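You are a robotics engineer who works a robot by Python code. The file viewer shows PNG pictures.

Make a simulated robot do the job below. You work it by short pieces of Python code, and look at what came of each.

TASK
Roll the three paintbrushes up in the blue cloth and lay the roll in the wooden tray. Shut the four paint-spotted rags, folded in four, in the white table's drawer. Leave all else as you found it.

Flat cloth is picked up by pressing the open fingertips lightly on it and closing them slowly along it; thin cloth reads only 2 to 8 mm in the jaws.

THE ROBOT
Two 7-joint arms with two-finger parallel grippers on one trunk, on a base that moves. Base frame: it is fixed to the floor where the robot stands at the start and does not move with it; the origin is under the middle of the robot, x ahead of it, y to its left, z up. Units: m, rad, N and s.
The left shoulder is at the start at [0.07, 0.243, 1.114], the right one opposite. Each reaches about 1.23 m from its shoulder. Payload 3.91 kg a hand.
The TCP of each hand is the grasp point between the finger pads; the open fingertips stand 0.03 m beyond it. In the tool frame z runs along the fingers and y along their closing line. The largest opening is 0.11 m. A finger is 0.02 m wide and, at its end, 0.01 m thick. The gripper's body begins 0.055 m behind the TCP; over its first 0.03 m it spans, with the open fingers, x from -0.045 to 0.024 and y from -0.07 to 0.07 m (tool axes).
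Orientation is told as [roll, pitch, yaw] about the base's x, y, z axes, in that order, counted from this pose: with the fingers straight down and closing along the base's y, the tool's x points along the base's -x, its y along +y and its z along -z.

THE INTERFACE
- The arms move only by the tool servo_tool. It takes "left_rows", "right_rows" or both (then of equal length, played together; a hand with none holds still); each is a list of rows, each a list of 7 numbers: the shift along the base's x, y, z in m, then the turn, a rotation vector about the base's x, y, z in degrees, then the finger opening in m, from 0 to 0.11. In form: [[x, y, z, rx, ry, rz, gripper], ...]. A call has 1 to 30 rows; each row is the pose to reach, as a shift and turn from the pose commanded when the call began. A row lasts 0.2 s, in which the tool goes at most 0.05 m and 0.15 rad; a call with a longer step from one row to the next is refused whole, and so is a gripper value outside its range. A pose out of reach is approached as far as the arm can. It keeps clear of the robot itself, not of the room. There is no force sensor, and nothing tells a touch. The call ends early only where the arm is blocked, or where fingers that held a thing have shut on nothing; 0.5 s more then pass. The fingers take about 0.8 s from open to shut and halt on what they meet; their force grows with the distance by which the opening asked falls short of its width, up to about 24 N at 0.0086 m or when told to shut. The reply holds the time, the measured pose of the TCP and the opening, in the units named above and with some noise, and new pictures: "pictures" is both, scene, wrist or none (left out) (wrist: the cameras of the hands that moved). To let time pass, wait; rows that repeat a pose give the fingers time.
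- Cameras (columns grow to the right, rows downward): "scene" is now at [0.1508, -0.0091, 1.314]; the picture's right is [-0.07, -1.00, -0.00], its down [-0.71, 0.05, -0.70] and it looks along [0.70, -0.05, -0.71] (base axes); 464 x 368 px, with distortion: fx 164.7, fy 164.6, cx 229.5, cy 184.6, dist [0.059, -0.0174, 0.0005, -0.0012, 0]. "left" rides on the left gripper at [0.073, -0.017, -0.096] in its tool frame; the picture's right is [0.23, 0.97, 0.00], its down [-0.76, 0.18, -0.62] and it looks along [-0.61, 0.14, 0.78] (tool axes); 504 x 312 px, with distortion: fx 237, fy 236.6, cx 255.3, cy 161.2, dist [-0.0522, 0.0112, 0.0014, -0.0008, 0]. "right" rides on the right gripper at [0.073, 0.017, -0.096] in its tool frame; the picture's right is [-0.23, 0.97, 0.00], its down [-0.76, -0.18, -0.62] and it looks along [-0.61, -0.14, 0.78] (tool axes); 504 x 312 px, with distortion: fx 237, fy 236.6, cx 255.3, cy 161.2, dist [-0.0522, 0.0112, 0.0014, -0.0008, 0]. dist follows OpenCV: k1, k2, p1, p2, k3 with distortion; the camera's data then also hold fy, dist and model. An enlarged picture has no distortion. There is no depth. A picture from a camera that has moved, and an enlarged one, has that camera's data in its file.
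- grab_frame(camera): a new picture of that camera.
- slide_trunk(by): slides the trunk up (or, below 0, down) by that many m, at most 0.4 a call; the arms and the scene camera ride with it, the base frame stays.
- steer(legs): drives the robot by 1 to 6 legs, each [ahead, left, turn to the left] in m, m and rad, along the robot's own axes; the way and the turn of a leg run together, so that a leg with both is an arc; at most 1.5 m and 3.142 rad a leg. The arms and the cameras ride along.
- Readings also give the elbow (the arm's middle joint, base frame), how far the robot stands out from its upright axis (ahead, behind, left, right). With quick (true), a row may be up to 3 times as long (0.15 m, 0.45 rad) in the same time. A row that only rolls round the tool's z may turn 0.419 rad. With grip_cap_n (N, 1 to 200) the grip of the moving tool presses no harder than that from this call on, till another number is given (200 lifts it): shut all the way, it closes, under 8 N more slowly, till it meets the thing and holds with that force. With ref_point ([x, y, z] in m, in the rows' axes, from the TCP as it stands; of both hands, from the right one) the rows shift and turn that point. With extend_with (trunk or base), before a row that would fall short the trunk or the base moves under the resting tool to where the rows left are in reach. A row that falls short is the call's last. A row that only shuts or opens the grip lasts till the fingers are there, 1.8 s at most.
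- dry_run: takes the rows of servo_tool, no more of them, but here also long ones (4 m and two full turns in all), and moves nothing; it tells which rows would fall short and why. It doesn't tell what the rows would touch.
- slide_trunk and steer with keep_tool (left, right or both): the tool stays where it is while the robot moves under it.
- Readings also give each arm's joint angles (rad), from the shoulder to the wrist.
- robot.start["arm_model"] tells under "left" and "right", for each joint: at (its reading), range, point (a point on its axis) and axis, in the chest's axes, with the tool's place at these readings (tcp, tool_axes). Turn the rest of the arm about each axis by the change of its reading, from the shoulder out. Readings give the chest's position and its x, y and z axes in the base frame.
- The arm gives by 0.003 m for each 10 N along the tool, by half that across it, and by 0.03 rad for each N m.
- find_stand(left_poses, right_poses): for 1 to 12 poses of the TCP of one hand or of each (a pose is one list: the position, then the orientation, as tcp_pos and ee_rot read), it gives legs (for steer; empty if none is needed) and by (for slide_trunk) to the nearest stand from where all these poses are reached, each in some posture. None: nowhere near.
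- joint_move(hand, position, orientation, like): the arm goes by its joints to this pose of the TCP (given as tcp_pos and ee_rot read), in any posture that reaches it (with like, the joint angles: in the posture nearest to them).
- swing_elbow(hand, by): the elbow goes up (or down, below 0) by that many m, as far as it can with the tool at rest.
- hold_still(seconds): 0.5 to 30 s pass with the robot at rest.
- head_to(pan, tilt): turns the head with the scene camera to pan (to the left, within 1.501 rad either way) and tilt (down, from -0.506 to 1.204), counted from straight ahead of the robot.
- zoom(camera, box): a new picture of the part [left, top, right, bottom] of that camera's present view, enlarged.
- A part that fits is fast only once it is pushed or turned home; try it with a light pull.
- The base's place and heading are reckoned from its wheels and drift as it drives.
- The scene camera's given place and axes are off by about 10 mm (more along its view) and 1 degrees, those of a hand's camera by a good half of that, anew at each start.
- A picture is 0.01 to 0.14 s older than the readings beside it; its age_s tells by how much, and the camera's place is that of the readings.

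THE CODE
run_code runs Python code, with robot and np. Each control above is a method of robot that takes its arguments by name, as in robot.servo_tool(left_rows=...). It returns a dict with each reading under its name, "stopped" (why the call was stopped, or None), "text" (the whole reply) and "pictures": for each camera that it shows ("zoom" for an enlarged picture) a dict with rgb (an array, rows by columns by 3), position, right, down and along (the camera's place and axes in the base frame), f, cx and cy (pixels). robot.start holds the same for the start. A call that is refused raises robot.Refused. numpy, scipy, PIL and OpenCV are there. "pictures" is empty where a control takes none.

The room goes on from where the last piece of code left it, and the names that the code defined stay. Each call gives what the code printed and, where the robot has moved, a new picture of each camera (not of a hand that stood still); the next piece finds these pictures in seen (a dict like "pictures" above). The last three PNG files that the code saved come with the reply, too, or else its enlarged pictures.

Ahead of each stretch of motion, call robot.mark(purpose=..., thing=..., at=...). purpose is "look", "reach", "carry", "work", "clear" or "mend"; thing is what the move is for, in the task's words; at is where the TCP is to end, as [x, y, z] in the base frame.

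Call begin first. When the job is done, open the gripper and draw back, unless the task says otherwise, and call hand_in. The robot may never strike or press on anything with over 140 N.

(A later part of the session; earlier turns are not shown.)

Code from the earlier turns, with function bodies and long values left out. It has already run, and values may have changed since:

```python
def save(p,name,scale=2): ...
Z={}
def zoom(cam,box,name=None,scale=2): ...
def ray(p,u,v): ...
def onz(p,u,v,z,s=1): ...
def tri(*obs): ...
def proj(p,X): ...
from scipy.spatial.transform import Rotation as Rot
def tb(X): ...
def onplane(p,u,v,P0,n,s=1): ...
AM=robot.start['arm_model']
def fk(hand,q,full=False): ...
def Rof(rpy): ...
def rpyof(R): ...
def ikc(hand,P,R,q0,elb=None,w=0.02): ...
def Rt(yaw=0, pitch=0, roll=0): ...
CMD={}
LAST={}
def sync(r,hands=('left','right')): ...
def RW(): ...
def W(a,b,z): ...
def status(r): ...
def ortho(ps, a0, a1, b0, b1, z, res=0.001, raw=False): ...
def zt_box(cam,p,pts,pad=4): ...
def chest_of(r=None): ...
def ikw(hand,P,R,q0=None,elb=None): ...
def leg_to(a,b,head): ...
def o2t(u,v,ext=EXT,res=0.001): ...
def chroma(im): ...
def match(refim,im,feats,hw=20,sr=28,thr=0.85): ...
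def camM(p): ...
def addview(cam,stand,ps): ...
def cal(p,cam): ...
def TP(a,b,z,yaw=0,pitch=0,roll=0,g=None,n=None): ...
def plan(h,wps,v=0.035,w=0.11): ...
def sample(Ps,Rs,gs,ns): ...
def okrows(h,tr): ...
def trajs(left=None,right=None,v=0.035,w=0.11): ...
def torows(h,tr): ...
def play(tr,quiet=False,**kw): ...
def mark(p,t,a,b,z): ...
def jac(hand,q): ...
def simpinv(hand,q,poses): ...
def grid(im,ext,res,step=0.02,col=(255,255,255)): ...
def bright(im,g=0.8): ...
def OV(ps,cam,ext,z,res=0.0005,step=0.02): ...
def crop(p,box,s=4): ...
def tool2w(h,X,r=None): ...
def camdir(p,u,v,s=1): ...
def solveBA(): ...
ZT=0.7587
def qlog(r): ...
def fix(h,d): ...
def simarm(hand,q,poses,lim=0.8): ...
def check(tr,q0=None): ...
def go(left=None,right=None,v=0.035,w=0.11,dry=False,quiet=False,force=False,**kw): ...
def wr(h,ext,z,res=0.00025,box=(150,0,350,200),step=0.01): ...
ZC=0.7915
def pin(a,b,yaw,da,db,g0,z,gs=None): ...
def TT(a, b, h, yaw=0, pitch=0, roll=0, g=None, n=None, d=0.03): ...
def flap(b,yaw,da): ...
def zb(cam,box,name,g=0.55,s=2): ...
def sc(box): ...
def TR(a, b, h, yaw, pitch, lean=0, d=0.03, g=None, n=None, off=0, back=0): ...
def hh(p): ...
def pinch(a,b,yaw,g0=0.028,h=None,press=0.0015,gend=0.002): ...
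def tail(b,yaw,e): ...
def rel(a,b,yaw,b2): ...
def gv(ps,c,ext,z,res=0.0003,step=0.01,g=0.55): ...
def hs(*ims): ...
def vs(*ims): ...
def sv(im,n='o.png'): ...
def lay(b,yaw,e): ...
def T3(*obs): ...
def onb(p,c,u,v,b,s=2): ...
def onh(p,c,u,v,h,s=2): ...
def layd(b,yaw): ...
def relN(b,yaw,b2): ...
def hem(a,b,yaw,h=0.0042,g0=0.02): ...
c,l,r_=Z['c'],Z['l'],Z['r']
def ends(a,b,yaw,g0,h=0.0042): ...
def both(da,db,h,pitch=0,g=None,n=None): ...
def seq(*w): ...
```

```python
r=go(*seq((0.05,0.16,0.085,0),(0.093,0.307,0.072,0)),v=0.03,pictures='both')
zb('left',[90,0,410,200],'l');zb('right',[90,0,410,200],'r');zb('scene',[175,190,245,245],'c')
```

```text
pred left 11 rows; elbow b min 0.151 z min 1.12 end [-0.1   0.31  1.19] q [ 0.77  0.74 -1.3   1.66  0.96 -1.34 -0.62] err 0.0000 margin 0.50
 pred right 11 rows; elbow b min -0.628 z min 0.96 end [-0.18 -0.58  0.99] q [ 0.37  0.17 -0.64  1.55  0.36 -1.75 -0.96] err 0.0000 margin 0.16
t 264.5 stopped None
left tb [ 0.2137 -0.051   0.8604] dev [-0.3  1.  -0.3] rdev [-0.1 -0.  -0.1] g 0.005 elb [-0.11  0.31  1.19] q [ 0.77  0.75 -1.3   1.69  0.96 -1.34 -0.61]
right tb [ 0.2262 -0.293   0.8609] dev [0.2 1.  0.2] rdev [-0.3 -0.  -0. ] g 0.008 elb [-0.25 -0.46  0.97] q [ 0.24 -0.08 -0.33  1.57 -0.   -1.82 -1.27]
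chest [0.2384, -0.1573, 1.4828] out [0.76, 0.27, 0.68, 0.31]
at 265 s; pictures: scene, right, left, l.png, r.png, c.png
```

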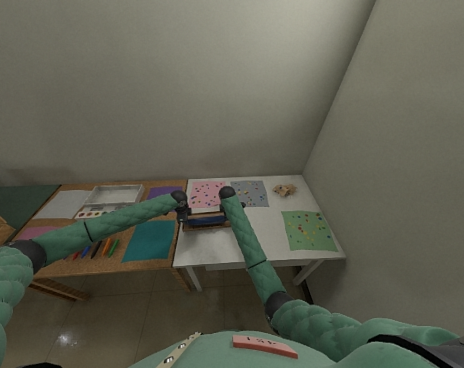

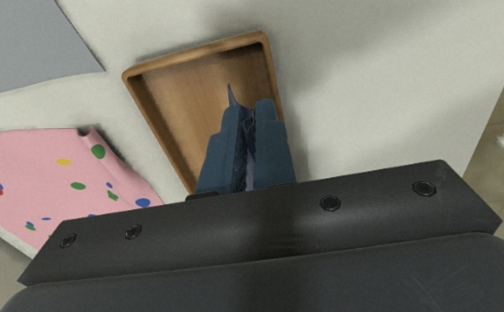

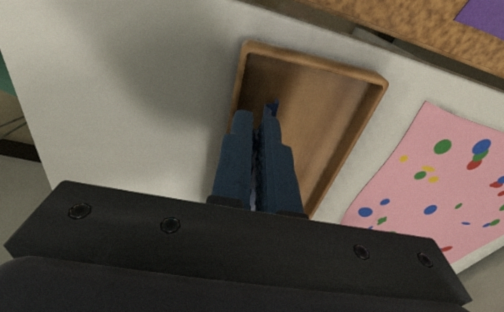

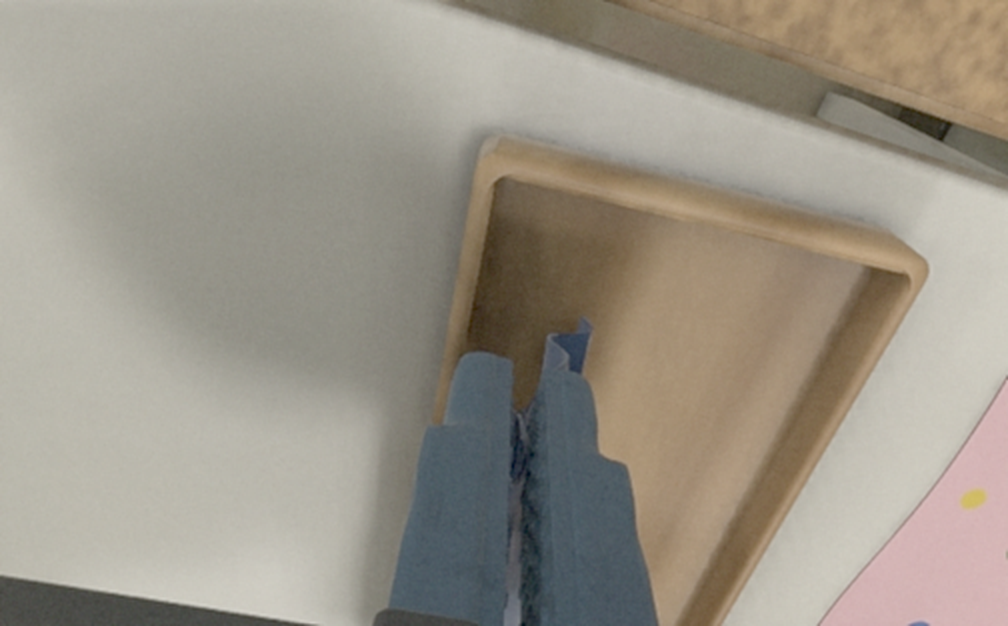

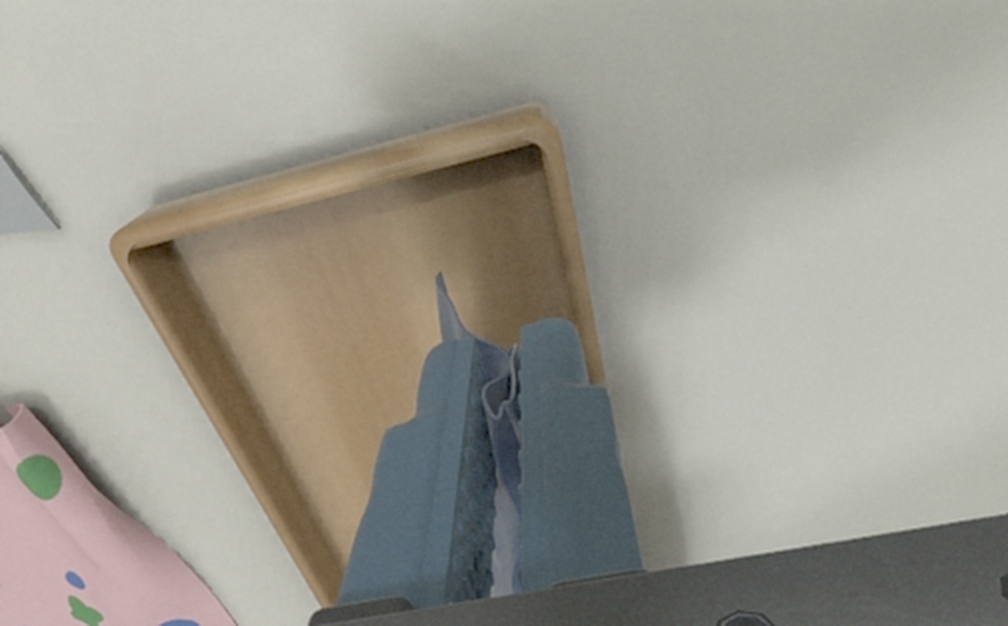

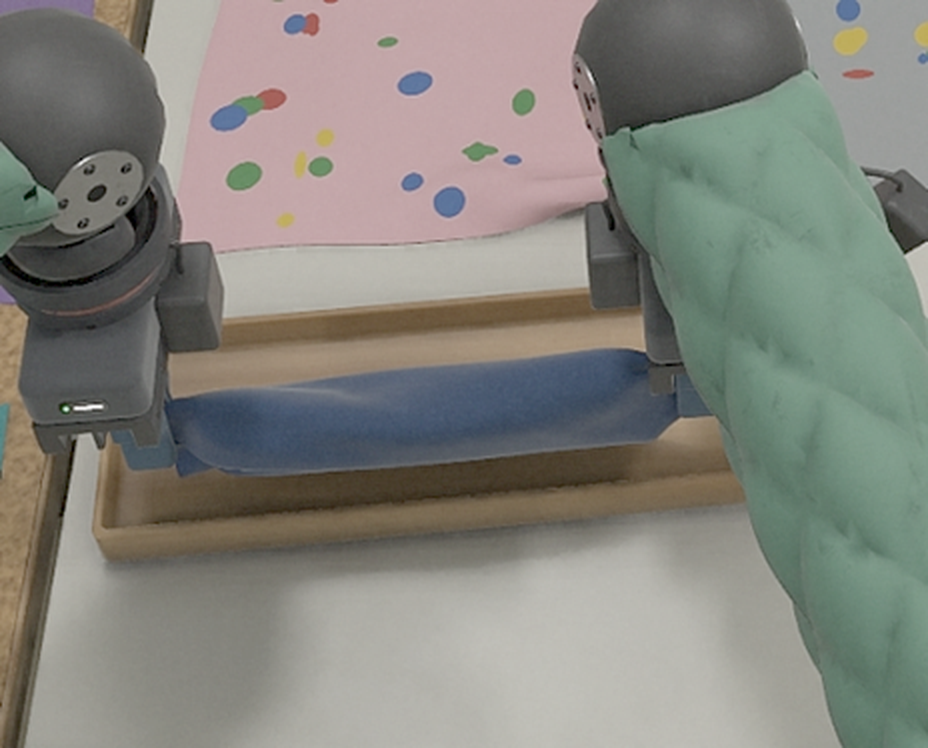

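```python
c,l,r_=Z['c'],Z['l'],Z['r']
print('tail L',T3((c,'scene',179,477),(l,'left',584,318)))
print([onh(l,'left',*uv,0.022) for uv in [(497,177),(912,275)]])
print([onh(r_,'right',*uv,0.022) for uv in [(541,145),(128,252)]])
print([onh(r_,'right',440,272,h) for h in (0.035,0.045,0.055)])
print(go(*seq((0.092,0.308,0.042,0,dict(n=3)),(0.143,0.310,0.014,0,dict(n=7))),dry=True)['text'])
```

```text
tail L (array([ 0.2307, -0.0513,  0.015 ]), [0.0018, 0.0018])
[array([ 0.2004, -0.0221,  0.022 ]), array([ 0.3071, -0.0168,  0.022 ])]
[array([ 0.2119, -0.3228,  0.022 ]), array([ 0.3185, -0.3184,  0.022 ])]
[array([ 0.2401, -0.3029,  0.035 ]), array([ 0.2383, -0.3063,  0.045 ]), array([ 0.2365, -0.3096,  0.055 ])]
 pred left 10 rows; elbow b min 0.272 z min 1.16 end [-0.08  0.27  1.16] q [ 0.78  0.64 -1.31  1.45  0.96 -1.27 -0.72] err 0.0000 margin 0.68
 pred right 10 rows; elbow b min -0.504 z min 0.97 end [-0.18 -0.5   0.99] q [ 0.37  0.02 -0.46  1.33  0.18 -1.65 -1.16] err 0.0000 margin 0.22
10 rows every row is in reach
every row is in reach
at 265 s; pictures: scene
```

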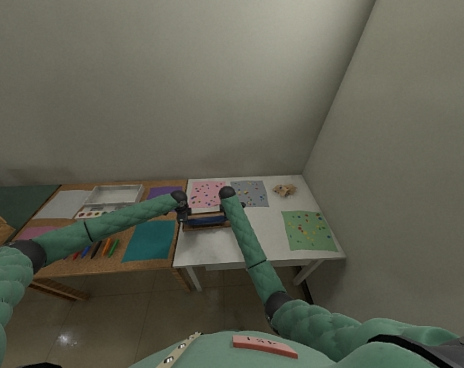

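```python
r=go(*seq((0.094,0.307,0.058,0,dict(n=2)),(0.108,0.308,0.044,0,dict(n=2)),(0.130,0.309,0.031,0,dict(n=3)),(0.148,0.310,0.018,0,dict(n=3))),pictures='both')
zb('left',[150,30,370,190],'l');zb('right',[140,30,360,190],'r');zb('scene',[175,190,245,245],'c')
```

```text
pred left 10 rows; elbow b min 0.271 z min 1.16 end [-0.08  0.27  1.16] q [ 0.78  0.64 -1.31  1.44  0.97 -1.27 -0.73] err 0.0000 margin 0.67
 pred right 10 rows; elbow b min -0.505 z min 0.97 end [-0.17 -0.5   0.99] q [ 0.38  0.02 -0.47  1.32  0.19 -1.65 -1.15] err 0.0000 margin 0.21
t 267.1 stopped None
left tb [ 0.2683 -0.0484  0.8064] dev [-0.7  0.6 -0.3] rdev [-0.1 -0.  -0.1] g 0.005 elb [-0.09  0.27  1.17] q [ 0.78  0.65 -1.3   1.47  0.96 -1.27 -0.72]
right tb [ 0.2806 -0.2905  0.8069] dev [-0.4  0.5  0.2] rdev [-0.3  0.1 -0. ] g 0.008 elb [-0.2  -0.46  0.99] q [ 0.33 -0.09 -0.32  1.35  0.02 -1.68 -1.27]
chest [0.2398, -0.1573, 1.4828] out [0.82, 0.27, 0.64, 0.31]
at 267 s; pictures: scene, right, left, l.png, r.png, c.png
```

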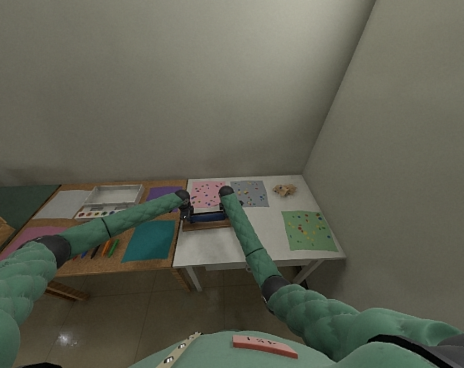

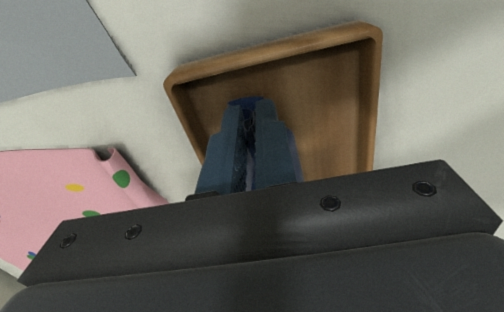

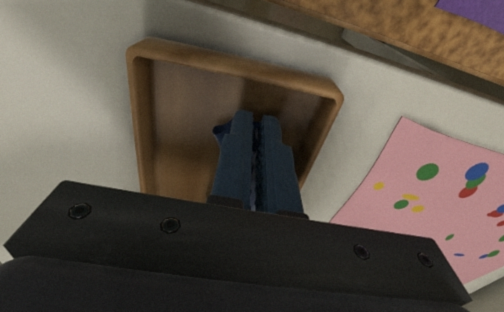

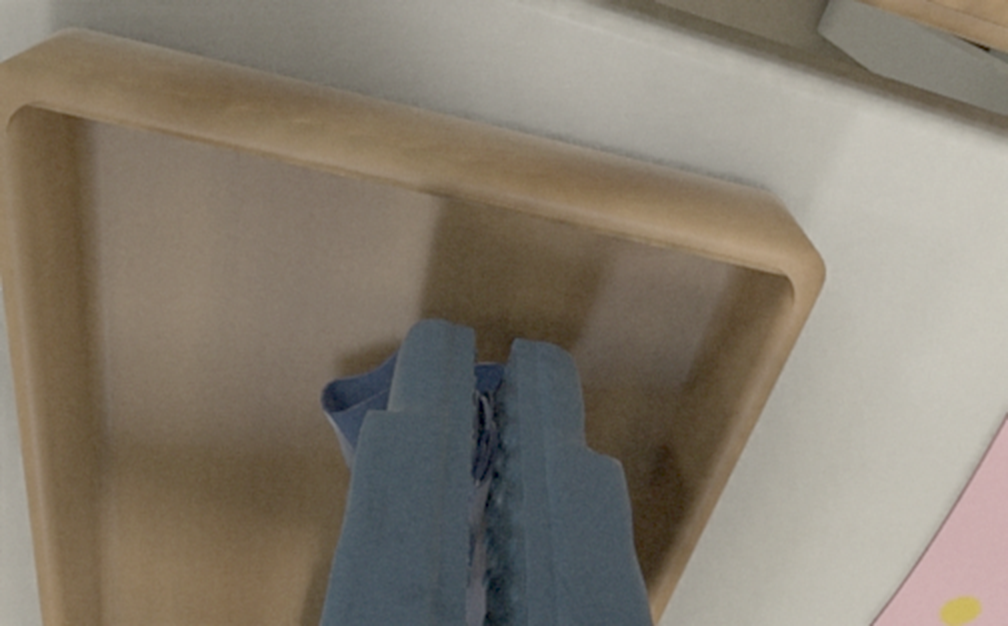

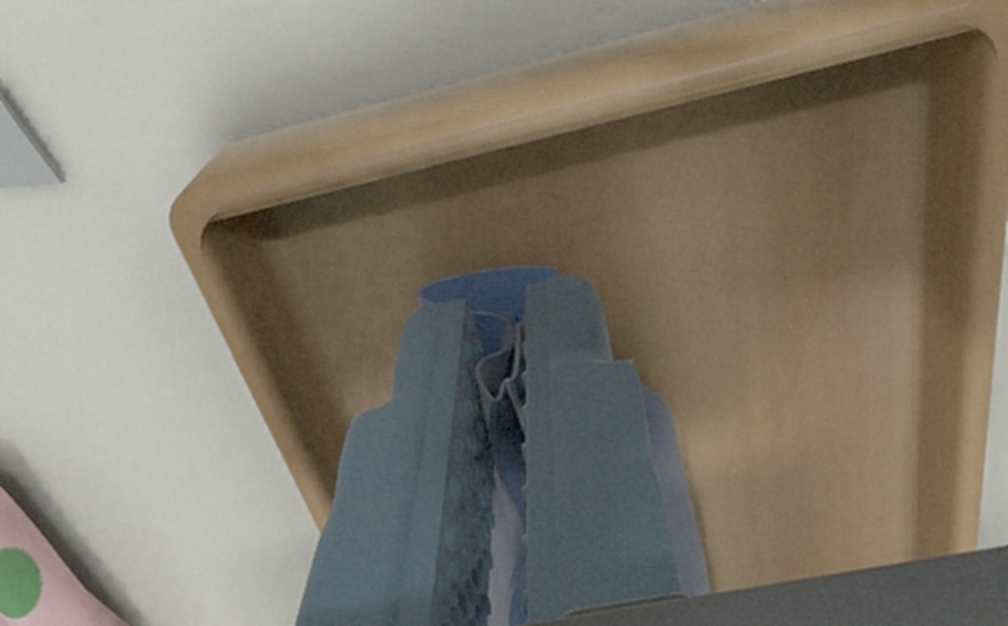

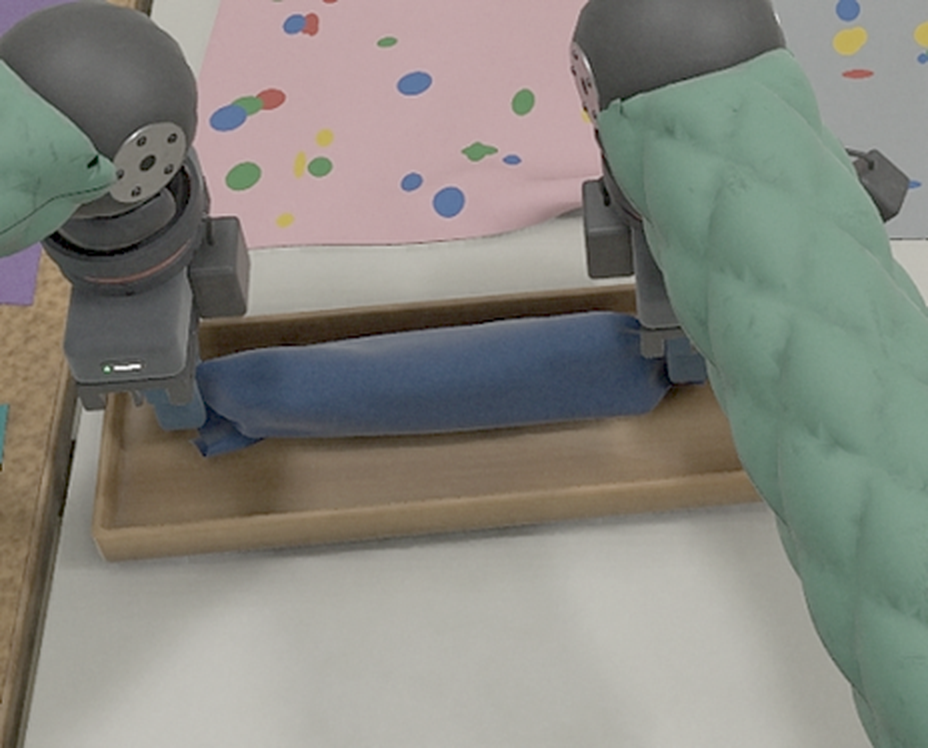

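```python
mark('clear','roll',0.275,-0.171,ZT+0.11)
r=go(*seq((0.148,0.310,0.014,0,dict(n=1)),(0.148,0.310,0.014,0,dict(n=1,g=0.016)),(0.148,0.310,0.014,0,dict(n=1,g=0.028)),(0.148,0.310,0.016,0,dict(n=1,g=0.034)),(0.148,0.310,0.085,0,dict(n=4,g=0.036))),pictures='both')
zb('left',[150,0,400,190],'l');zb('right',[110,0,360,190],'r');zb('scene',[175,190,245,245],'c')
```

```text
pred left 8 rows; elbow b min 0.269 z min 1.16 end [-0.08  0.29  1.19] q [ 0.82  0.69 -1.28  1.56  1.   -1.36 -0.69] err 0.0000 margin 0.65
 pred right 8 rows; elbow b min -0.511 z min 0.99 end [-0.16 -0.51  1.  ] q [ 0.39  0.03 -0.47  1.44  0.21 -1.78 -1.13] err 0.0000 margin 0.23
t 270.6 stopped None
left tb [ 0.2678 -0.049   0.8736] dev [-1.2 -0.  -0.1] rdev [-0.3  0.2 -0.1] g 0.034 elb [-0.08  0.29  1.19] q [ 0.82  0.7  -1.28  1.58  1.   -1.36 -0.68]
right tb [ 0.2806 -0.2905  0.8742] dev [-0.4  0.5  0.5] rdev [-0.   0.2 -0. ] g 0.0338 elb [-0.2  -0.45  0.99] q [ 0.34 -0.09 -0.31  1.46  0.02 -1.8  -1.28]
chest [0.2393, -0.1573, 1.4829] out [0.82, 0.27, 0.66, 0.31]
at 271 s; pictures: scene, right, left, l.png, r.png, c.png
```

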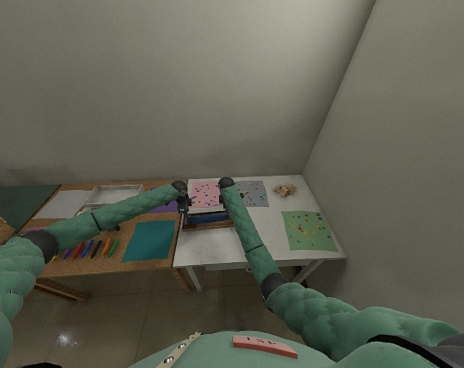

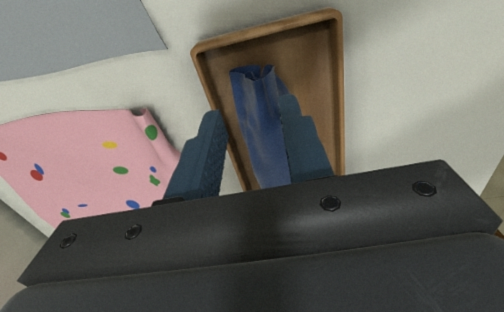

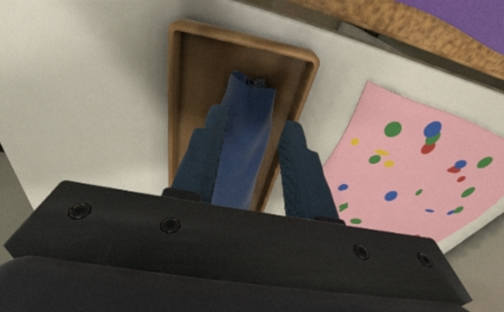

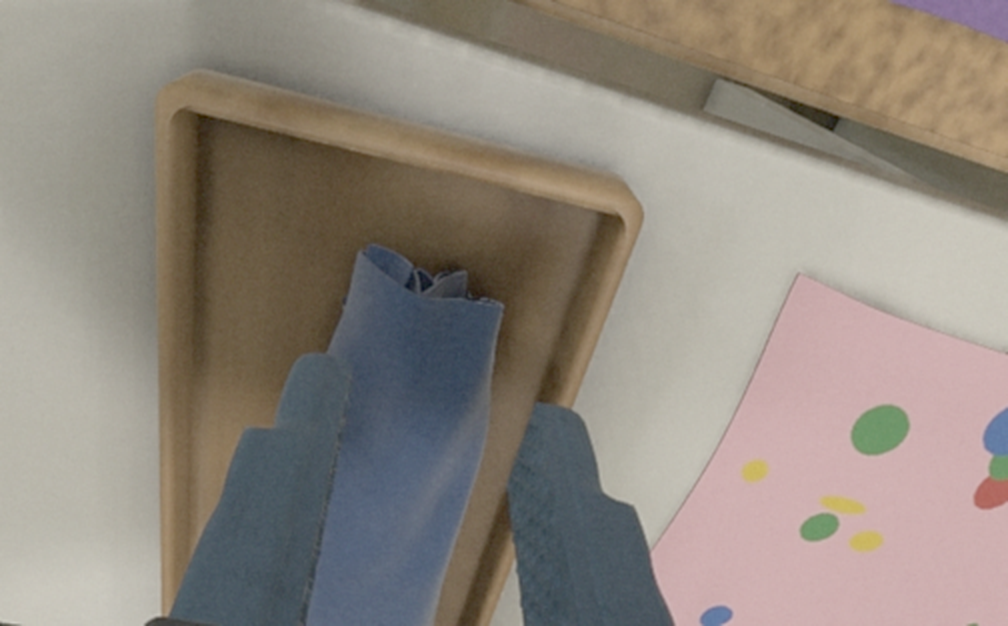

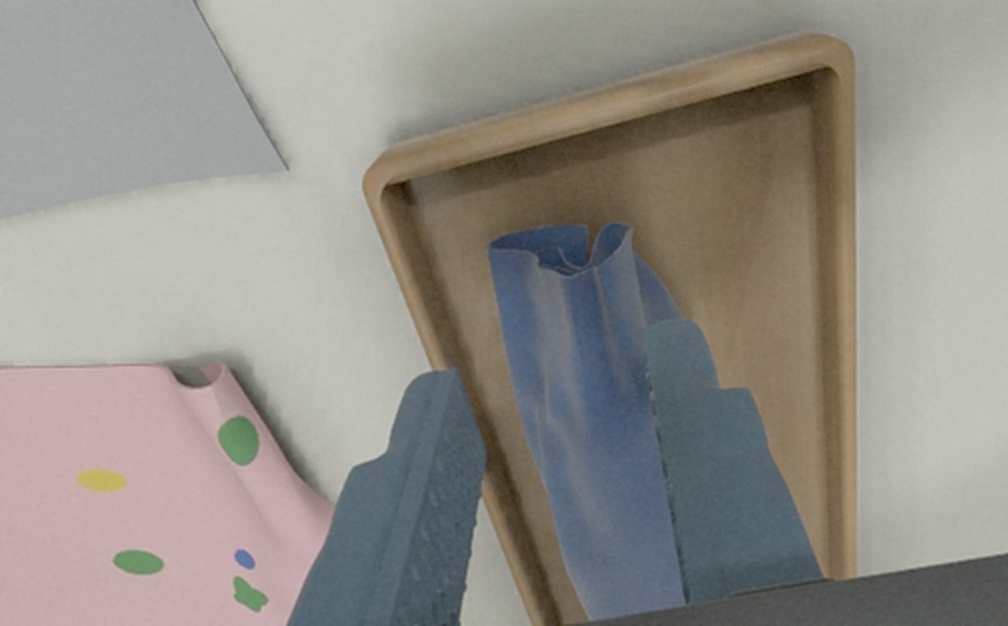

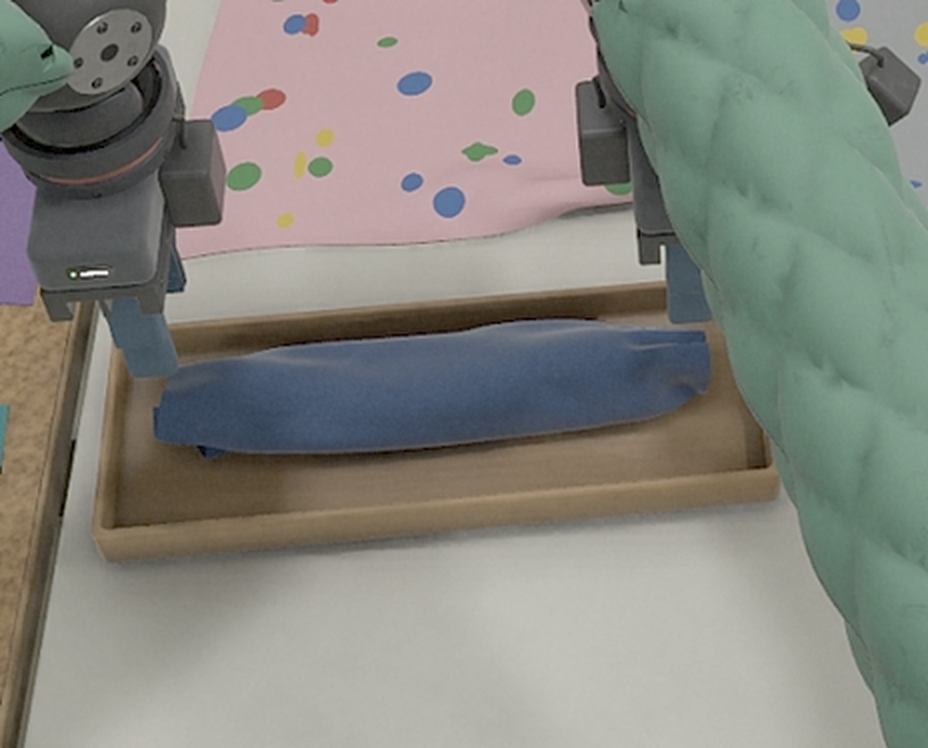

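```python
a1=zb('scene',[180,168,240,215],'pk',0.8);a2=zb('scene',[222,168,282,215],'gy',0.8);a3=zb('scene',[262,172,308,208],'tn',0.7);a4=zb('scene',[275,203,345,258],'gn',0.8)
pl=robot.grab_frame(camera='left')['pictures']['left'];pr=robot.grab_frame(camera='right')['pictures']['right']
sv(gv([a1,a2,a3],'scene',(0.32,0.66,-0.94,0.0),ZT+0.003,0.0007,0.02,0.8),'o.png')
sv(gv([a4],'scene',(0.0,0.34,-0.96,-0.6),ZT+0.003,0.0005,0.02,0.8),'o2.png')
save(dict(rgb=bright(np.asarray(a3['rgb']),0.7)),'tn.png',2)
```

```text
at 271 s; pictures: o.png, o2.png, tn.png
```

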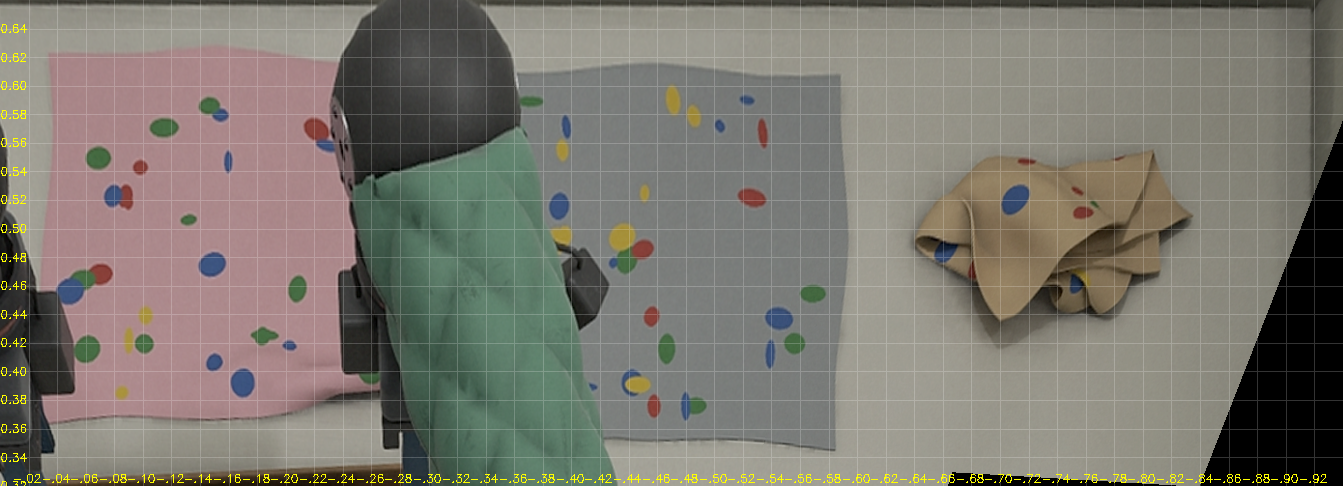

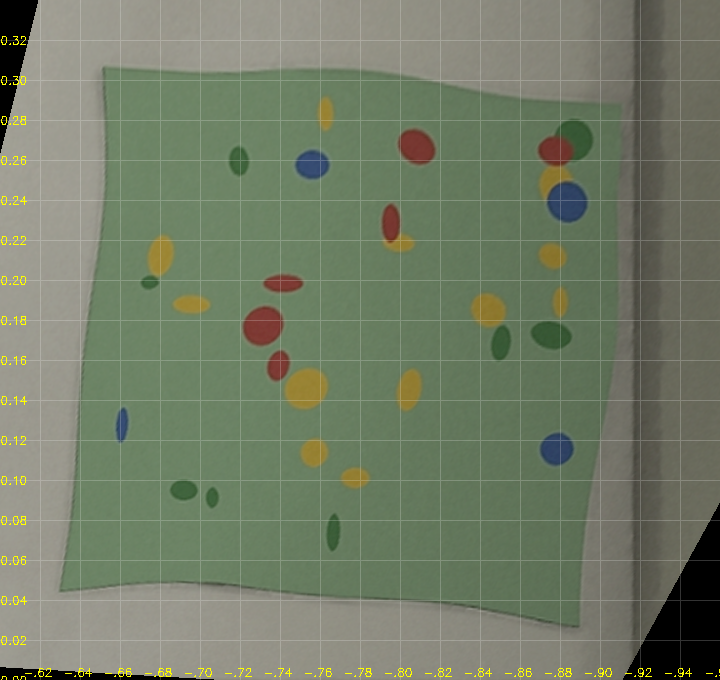

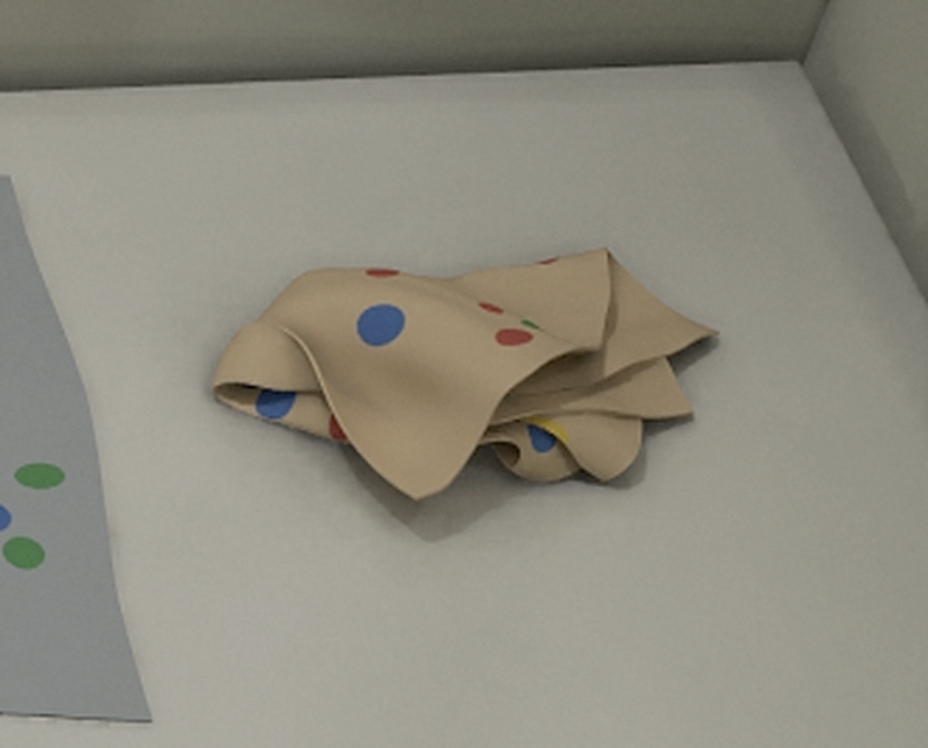

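```python
print('pink NL',onh(Z['l'],'left',800,273,0.003),'gray NL',onh(Z['r'],'right',288,170,0.003))
sv(hs(gv([pl],'left',(0.32,0.66,-0.32,0.0),ZT+0.003,0.0007,0.02,0.7),gv([pr],'right',(0.32,0.66,-0.5,-0.1),ZT+0.003,0.0007,0.02,0.7)),'o.png')
def virt(hand,wps,da,db,dz=0,q0=None,start=None):
    # predict the arm for a stand shifted by (da,db,dz)
    d=RW()@np.array([da,db,dz]);P0,R0=start if start else (CMD[hand][0]+d,CMD[hand][1])
    q=LAST[hand+'_joint angles'] if q0 is None else q0;res=[]
    for w in wps:
        n=12;rv=Rot.from_matrix(w['R']@R0.T).as_rotvec()
        ps=[(P0+(w['P']-P0)*k/n-d,Rot.from_rotvec(rv*k/n).as_matrix()@R0) for k in range(1,n+1)]
        o=simarm(hand,q,ps);q=o[-1][0];P0,R0=w['P'],w['R']
        print('  ',hand,tb(w['P']).round(2),'elb',(o[-1][1]+[da,db,dz]).round(2),'minb %.2f'%(min(x[1][1] for x in o)+db),'q',q.round(2),'err %.4f'%o[-1][3],'marg %.2f'%o[-1][4])
    return q
for da,db in ((0.11,-0.03),):
    print(da,db)
    virt('left',[TT(0.494,-0.08,0.002,-90),TT(0.50,-0.08,0.14,-90),TT(0.38,-0.08,0.015,-90,-30),TT(0.48,-0.37,0.002,-90),TT(0.48,-0.37,0.14,-90),TT(0.35,-0.37,0.012,-90,-45),TT(0.17,-0.685,0.002,-94),TT(0.2,-0.685,0.14,-90),TT(0.08,-0.66,0.012,-90,-45)],da,db)
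    virt('right',[TT(0.494,-0.25,0.002,90),TT(0.50,-0.25,0.14,90),TT(0.38,-0.25,0.015,90,-30),TT(0.48,-0.54,0.002,90),TT(0.48,-0.54,0.14,90),TT(0.35,-0.54,0.012,90,-45),TT(0.16,-0.84,0.002,86),TT(0.2,-0.83,0.14,90),TT(0.08,-0.81,0.012,90,-45)],da,db)
print(AM['right']['range'])
```

```text
pink NL [ 0.3647 -0.0215  0.003 ] gray NL [ 0.3456 -0.3235  0.003 ]
0.11 -0.03
   left [ 0.49 -0.08  0.79] elb [0.09 0.16 1.17] minb 0.16 q [ 0.87  0.46 -1.29  1.06  1.04 -1.23 -0.97] err 0.0000 marg 0.78
   left [ 0.5  -0.08  0.93] elb [0.1  0.21 1.22] minb 0.16 q [ 0.96  0.56 -1.26  1.3   1.09 -1.41 -0.88] err 0.0000 marg 0.60
   left [ 0.37 -0.08  0.8 ] elb [-0.03  0.28  1.15] minb 0.22 q [ 0.65  0.73 -1.32  1.64  0.35 -0.98 -0.4 ] err 0.0000 marg 0.88
   left [ 0.48 -0.37  0.79] elb [ 0.13 -0.05  1.14] minb -0.05 q [ 0.88  0.07 -1.3   0.87  0.9  -1.28 -0.77] err 0.0000 marg 0.47
   left [ 0.48 -0.37  0.93] elb [0.15 0.   1.18] minb -0.04 q [ 0.96  0.17 -1.27  1.16  0.95 -1.49 -0.66] err 0.0000 marg 0.52
   left [ 0.33 -0.37  0.79] elb [0.04 0.08 1.08] minb 0.02 q [ 0.69  0.32 -1.53  1.52 -0.09 -1.2  -0.01] err 0.0000 marg 0.72
   left [ 0.17 -0.69  0.79] elb [ 0.03 -0.21  1.08] minb -0.21 q [ 0.66 -0.23 -1.45  1.08  0.63 -1.44 -0.32] err 0.0000 marg 0.17
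   left [ 0.2  -0.68  0.93] elb [ 0.1  -0.19  1.14] minb -0.21 q [ 0.85 -0.2  -1.48  1.27  0.83 -1.58 -0.14] err 0.0000 marg 0.21
   left [ 0.06 -0.66  0.79] elb [ 0.   -0.18  1.05] minb -0.19 q [ 0.61 -0.17 -1.85  1.37 -0.12 -1.58  0.27] err 0.0000 marg 0.23
   right [ 0.49 -0.25  0.79] elb [ 0.06 -0.48  1.08] minb -0.51 q [ 0.66 -0.06 -0.63  0.86  0.33 -1.45 -1.05] err 0.0000 marg 0.34
   right [ 0.5  -0.25  0.93] elb [ 0.09 -0.54  1.1 ] minb -0.54 q [ 0.73  0.04 -0.75  1.13  0.51 -1.67 -0.92] err 0.0000 marg 0.33
   right [ 0.37 -0.25  0.8 ] elb [-0.06 -0.63  1.  ] minb -0.63 q [ 0.41  0.22 -0.95  1.48  0.03 -1.24 -0.61] err 0.0000 marg 0.62
   right [ 0.48 -0.54  0.79] elb [ 0.03 -0.72  1.09] minb -0.72 q [ 0.62  0.39 -0.77  1.12  0.69 -1.42 -1.14] err 0.0000 marg 0.59
   right [ 0.48 -0.54  0.93] elb [ 0.03 -0.77  1.12] minb -0.77 q [ 0.67  0.48 -0.75  1.37  0.77 -1.63 -1.05] err 0.0000 marg 0.38
   right [ 0.33 -0.54  0.79] elb [-0.2  -0.83  1.04] minb -0.84 q [ 0.14  0.61 -0.73  1.71 -0.07 -0.85 -0.61] err 0.0000 marg 0.81
   right [ 0.16 -0.84  0.79] elb [-0.23 -1.02  1.23] minb -1.02 q [ 0.11  1.12 -0.75  1.71  0.98 -1.08 -1.01] err 0.0000 marg 0.81
   right [ 0.2  -0.83  0.93] elb [-0.22 -1.04  1.29] minb -1.04 q [ 0.21  1.23 -0.69  1.87  1.09 -1.25 -1.04] err 0.0000 marg 0.64
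   right [ 0.06 -0.81  0.79] elb [-0.41 -1.01  1.24] minb -1.06 q [-0.58  1.08 -0.36  1.92 -0.38 -0.48 -0.12] err 0.0000 marg 0.58
[[-1.15192, 2.96706], [-0.40143, 2.56563], [-2.56563, 2.56563], [0.03491, 2.51327], [-2.86234, 2.86234], [-2.00713, 2.00713], [-3.00197, 3.00197]]
at 271 s; pictures: o.png
```

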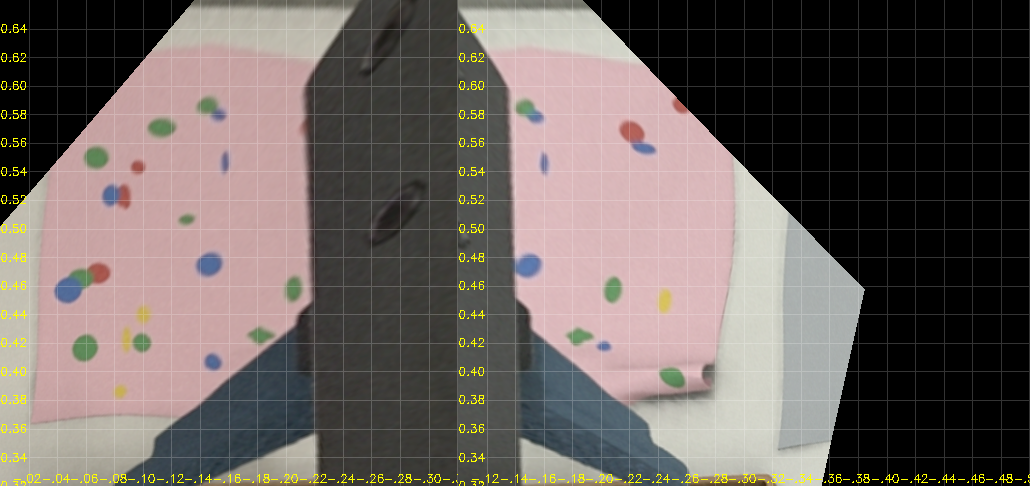

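```python
mark('reach','pink rag',0.49,-0.158,ZC+0.03)
leg=leg_to(-0.367,-0.272,0.386);print(leg)
r=robot.steer(legs=[leg]);sync(r);status(r);print(r['robot x, y, heading'])
r=go([TT(0.492,-0.070,0.035,-92,g=0.028)],[TT(0.486,-0.247,0.035,88,g=0.028)],pictures='both')
pl,pr=r['pictures']['left'],r['pictures']['right']
a1=zb('scene',[165,170,245,232],'pk',0.8)
sv(vs(gv([a1],'scene',(0.32,0.66,-0.62,0.0),ZT+0.003,0.0007,0.02,0.8),hs(gv([pl],'left',(0.32,0.66,-0.32,0.0),ZT+0.003,0.0007,0.02,0.7),gv([pr],'right',(0.32,0.66,-0.4,-0.1),ZT+0.003,0.0007,0.02,0.7))),'o.png')
```

```text
[0.11023325291134986, -0.0003019285542248465, 0.0]
t 272.9 stopped None
left tb [ 0.3808 -0.0535  0.8729] dev [0. 0. 0.] rdev [0. 0. 0.] g 0.034 elb [0.03 0.29 1.19] q [ 0.82  0.7  -1.28  1.58  1.   -1.36 -0.69]
right tb [ 0.3917 -0.2953  0.8734] dev [0. 0. 0.] rdev [0. 0. 0.] g 0.0338 elb [-0.09 -0.45  0.99] q [ 0.34 -0.09 -0.31  1.46  0.02 -1.8  -1.28]
chest [0.3425, -0.1151, 1.4829] out [0.82, 0.27, 0.66, 0.31]
[0.3335, -0.123, 0.382]
 pred left 4 rows; elbow b min 0.196 z min 1.18 end [0.1  0.2  1.18] q [ 0.89  0.49 -1.29  1.15  1.04 -1.28 -0.94] err 0.0000 margin 0.67
 pred right 4 rows; elbow b min -0.450 z min 1.00 end [ 0.03 -0.44  1.05] q [ 0.57 -0.1  -0.42  1.01  0.15 -1.57 -1.13] err 0.0000 margin 0.26
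t 274.8 stopped None
left tb [ 0.4926 -0.0699  0.824 ] dev [0.6 0.1 0.3] rdev [-0.1  0.1 -0. ] g 0.028 elb [0.09 0.2  1.18] q [ 0.88  0.5  -1.28  1.18  1.03 -1.28 -0.94]
right tb [ 0.4862 -0.2475  0.8238] dev [ 0.2 -0.5  0.1] rdev [-0.  -0.   0.1] g 0.0278 elb [ 0.   -0.41  1.04] q [ 0.53 -0.17 -0.29  1.04  0.01 -1.59 -1.2 ]
chest [0.3439, -0.1149, 1.4829] out [0.92, 0.27, 0.57, 0.32]
at 275 s; pictures: scene, right, left, pk.png, o.png
```

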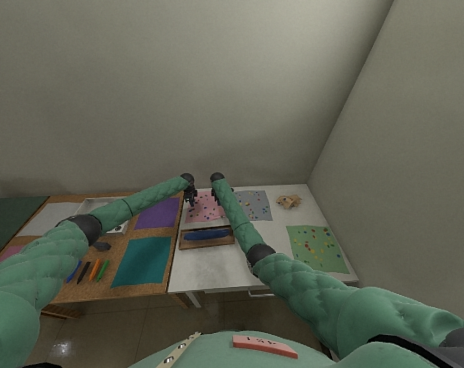

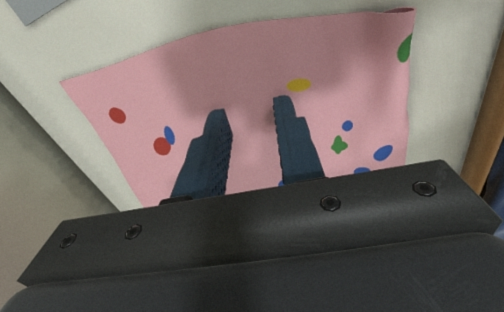

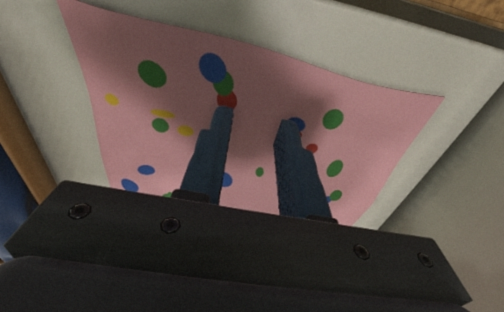

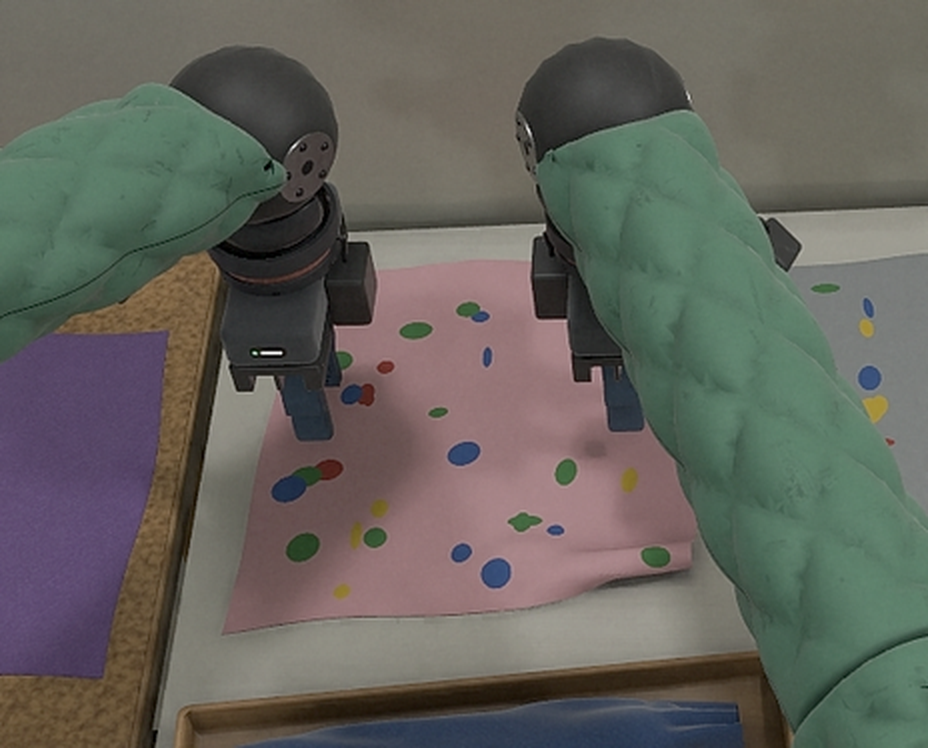

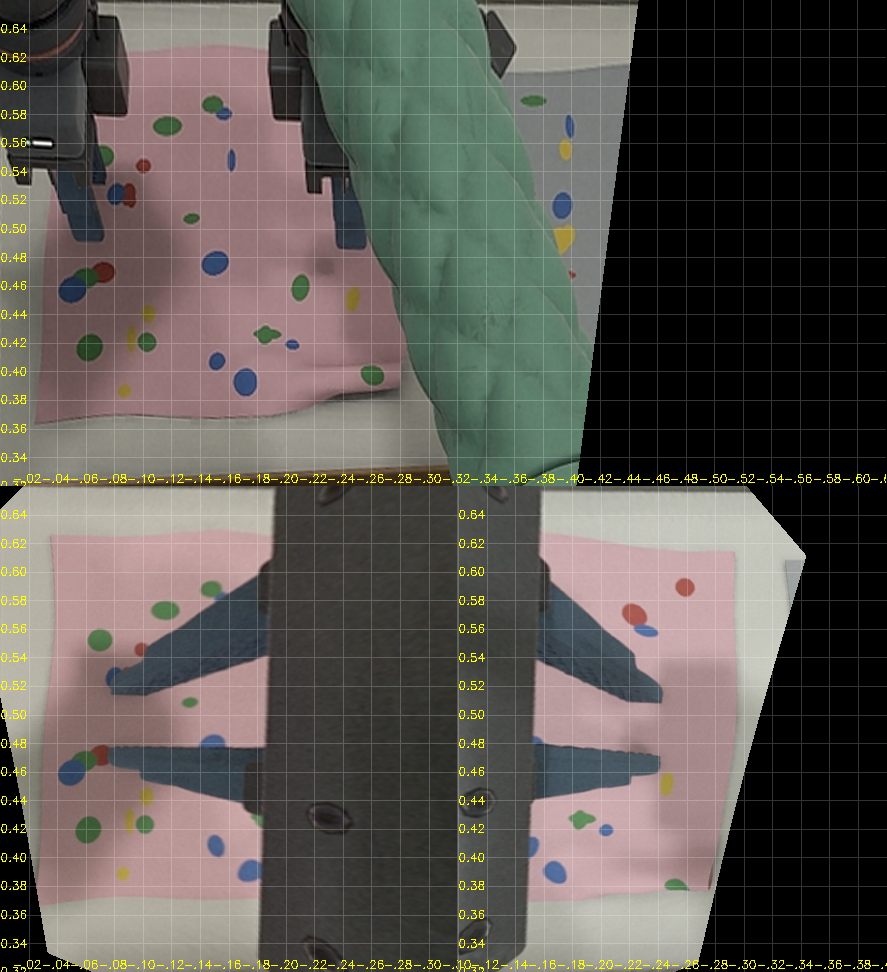

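```python
mark('reach','pink rag',0.49,-0.158,ZC)
r=go(pinch(0.496,-0.070,-92,gend=0.0),pinch(0.487,-0.247,88,gend=0.0),grip_cap_n=9)
mark('work','pink rag',0.385,-0.158,ZC+0.012)
r=go([TT(0.496,-0.070,0.04,-92,n=2),TT(0.515,-0.070,0.135,-91,-4,n=4)],[TT(0.487,-0.247,0.04,88,n=2),TT(0.512,-0.2475,0.135,89,-4,n=4)],pictures='both')
zb('left',[100,0,420,200],'l');zb('right',[90,0,410,200],'r');zb('scene',[165,170,245,232],'c',0.7)
```

```text
pred left 7 rows; elbow b min 0.176 z min 1.16 end [0.1  0.18 1.16] q [ 0.87  0.45 -1.29  1.07  1.03 -1.24 -0.98] err 0.0000 margin 0.75
 pred right 7 rows; elbow b min -0.461 z min 1.05 end [ 0.04 -0.46  1.06] q [ 0.61 -0.06 -0.54  0.93  0.26 -1.49 -1.07] err 0.0000 margin 0.25
t 278.7 stopped None
left tb [ 0.496  -0.0713  0.792 ] dev [ 0.  -1.3  2. ] rdev [-0.3 -0.2 -0. ] g 0.0022 elb [0.09 0.18 1.17] q [ 0.87  0.46 -1.29  1.1   1.03 -1.23 -0.97]
right tb [ 0.4867 -0.2468  0.7913] dev [-0.3  0.2  1.3] rdev [-0.1  0.   0.2] g 0.0022 elb [ 0.01 -0.41  1.05] q [ 0.55 -0.17 -0.3   0.96  0.01 -1.52 -1.2 ]
chest [0.3422, -0.1157, 1.4838] out [0.93, 0.27, 0.55, 0.32]
 pred left 6 rows; elbow b min 0.184 z min 1.17 end [0.11 0.23 1.21] q [ 0.96  0.55 -1.26  1.3   1.03 -1.35 -0.87] err 0.0000 margin 0.66
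 pred right 6 rows; elbow b min -0.471 z min 1.05 end [ 0.05 -0.47  1.07] q [ 0.63 -0.04 -0.51  1.16  0.24 -1.67 -1.07] err 0.0000 margin 0.25
t 280.4 stopped None
left tb [ 0.5128 -0.0705  0.9243] dev [-0.1 -0.5  0.7] rdev [-0.2  0.1  0. ] g 0.0022 elb [0.1  0.23 1.22] q [ 0.96  0.56 -1.26  1.33  1.03 -1.35 -0.85]
right tb [ 0.5097 -0.2475  0.9246] dev [-0.2 -0.   1. ] rdev [ 0. -0. -0.] g 0.0022 elb [ 0.02 -0.42  1.05] q [ 0.57 -0.16 -0.3   1.2   0.   -1.71 -1.22]
chest [0.3431, -0.1148, 1.4822] out [0.93, 0.27, 0.6, 0.32]
at 282 s; pictures: scene, right, left, l.png, r.png, c.png
```

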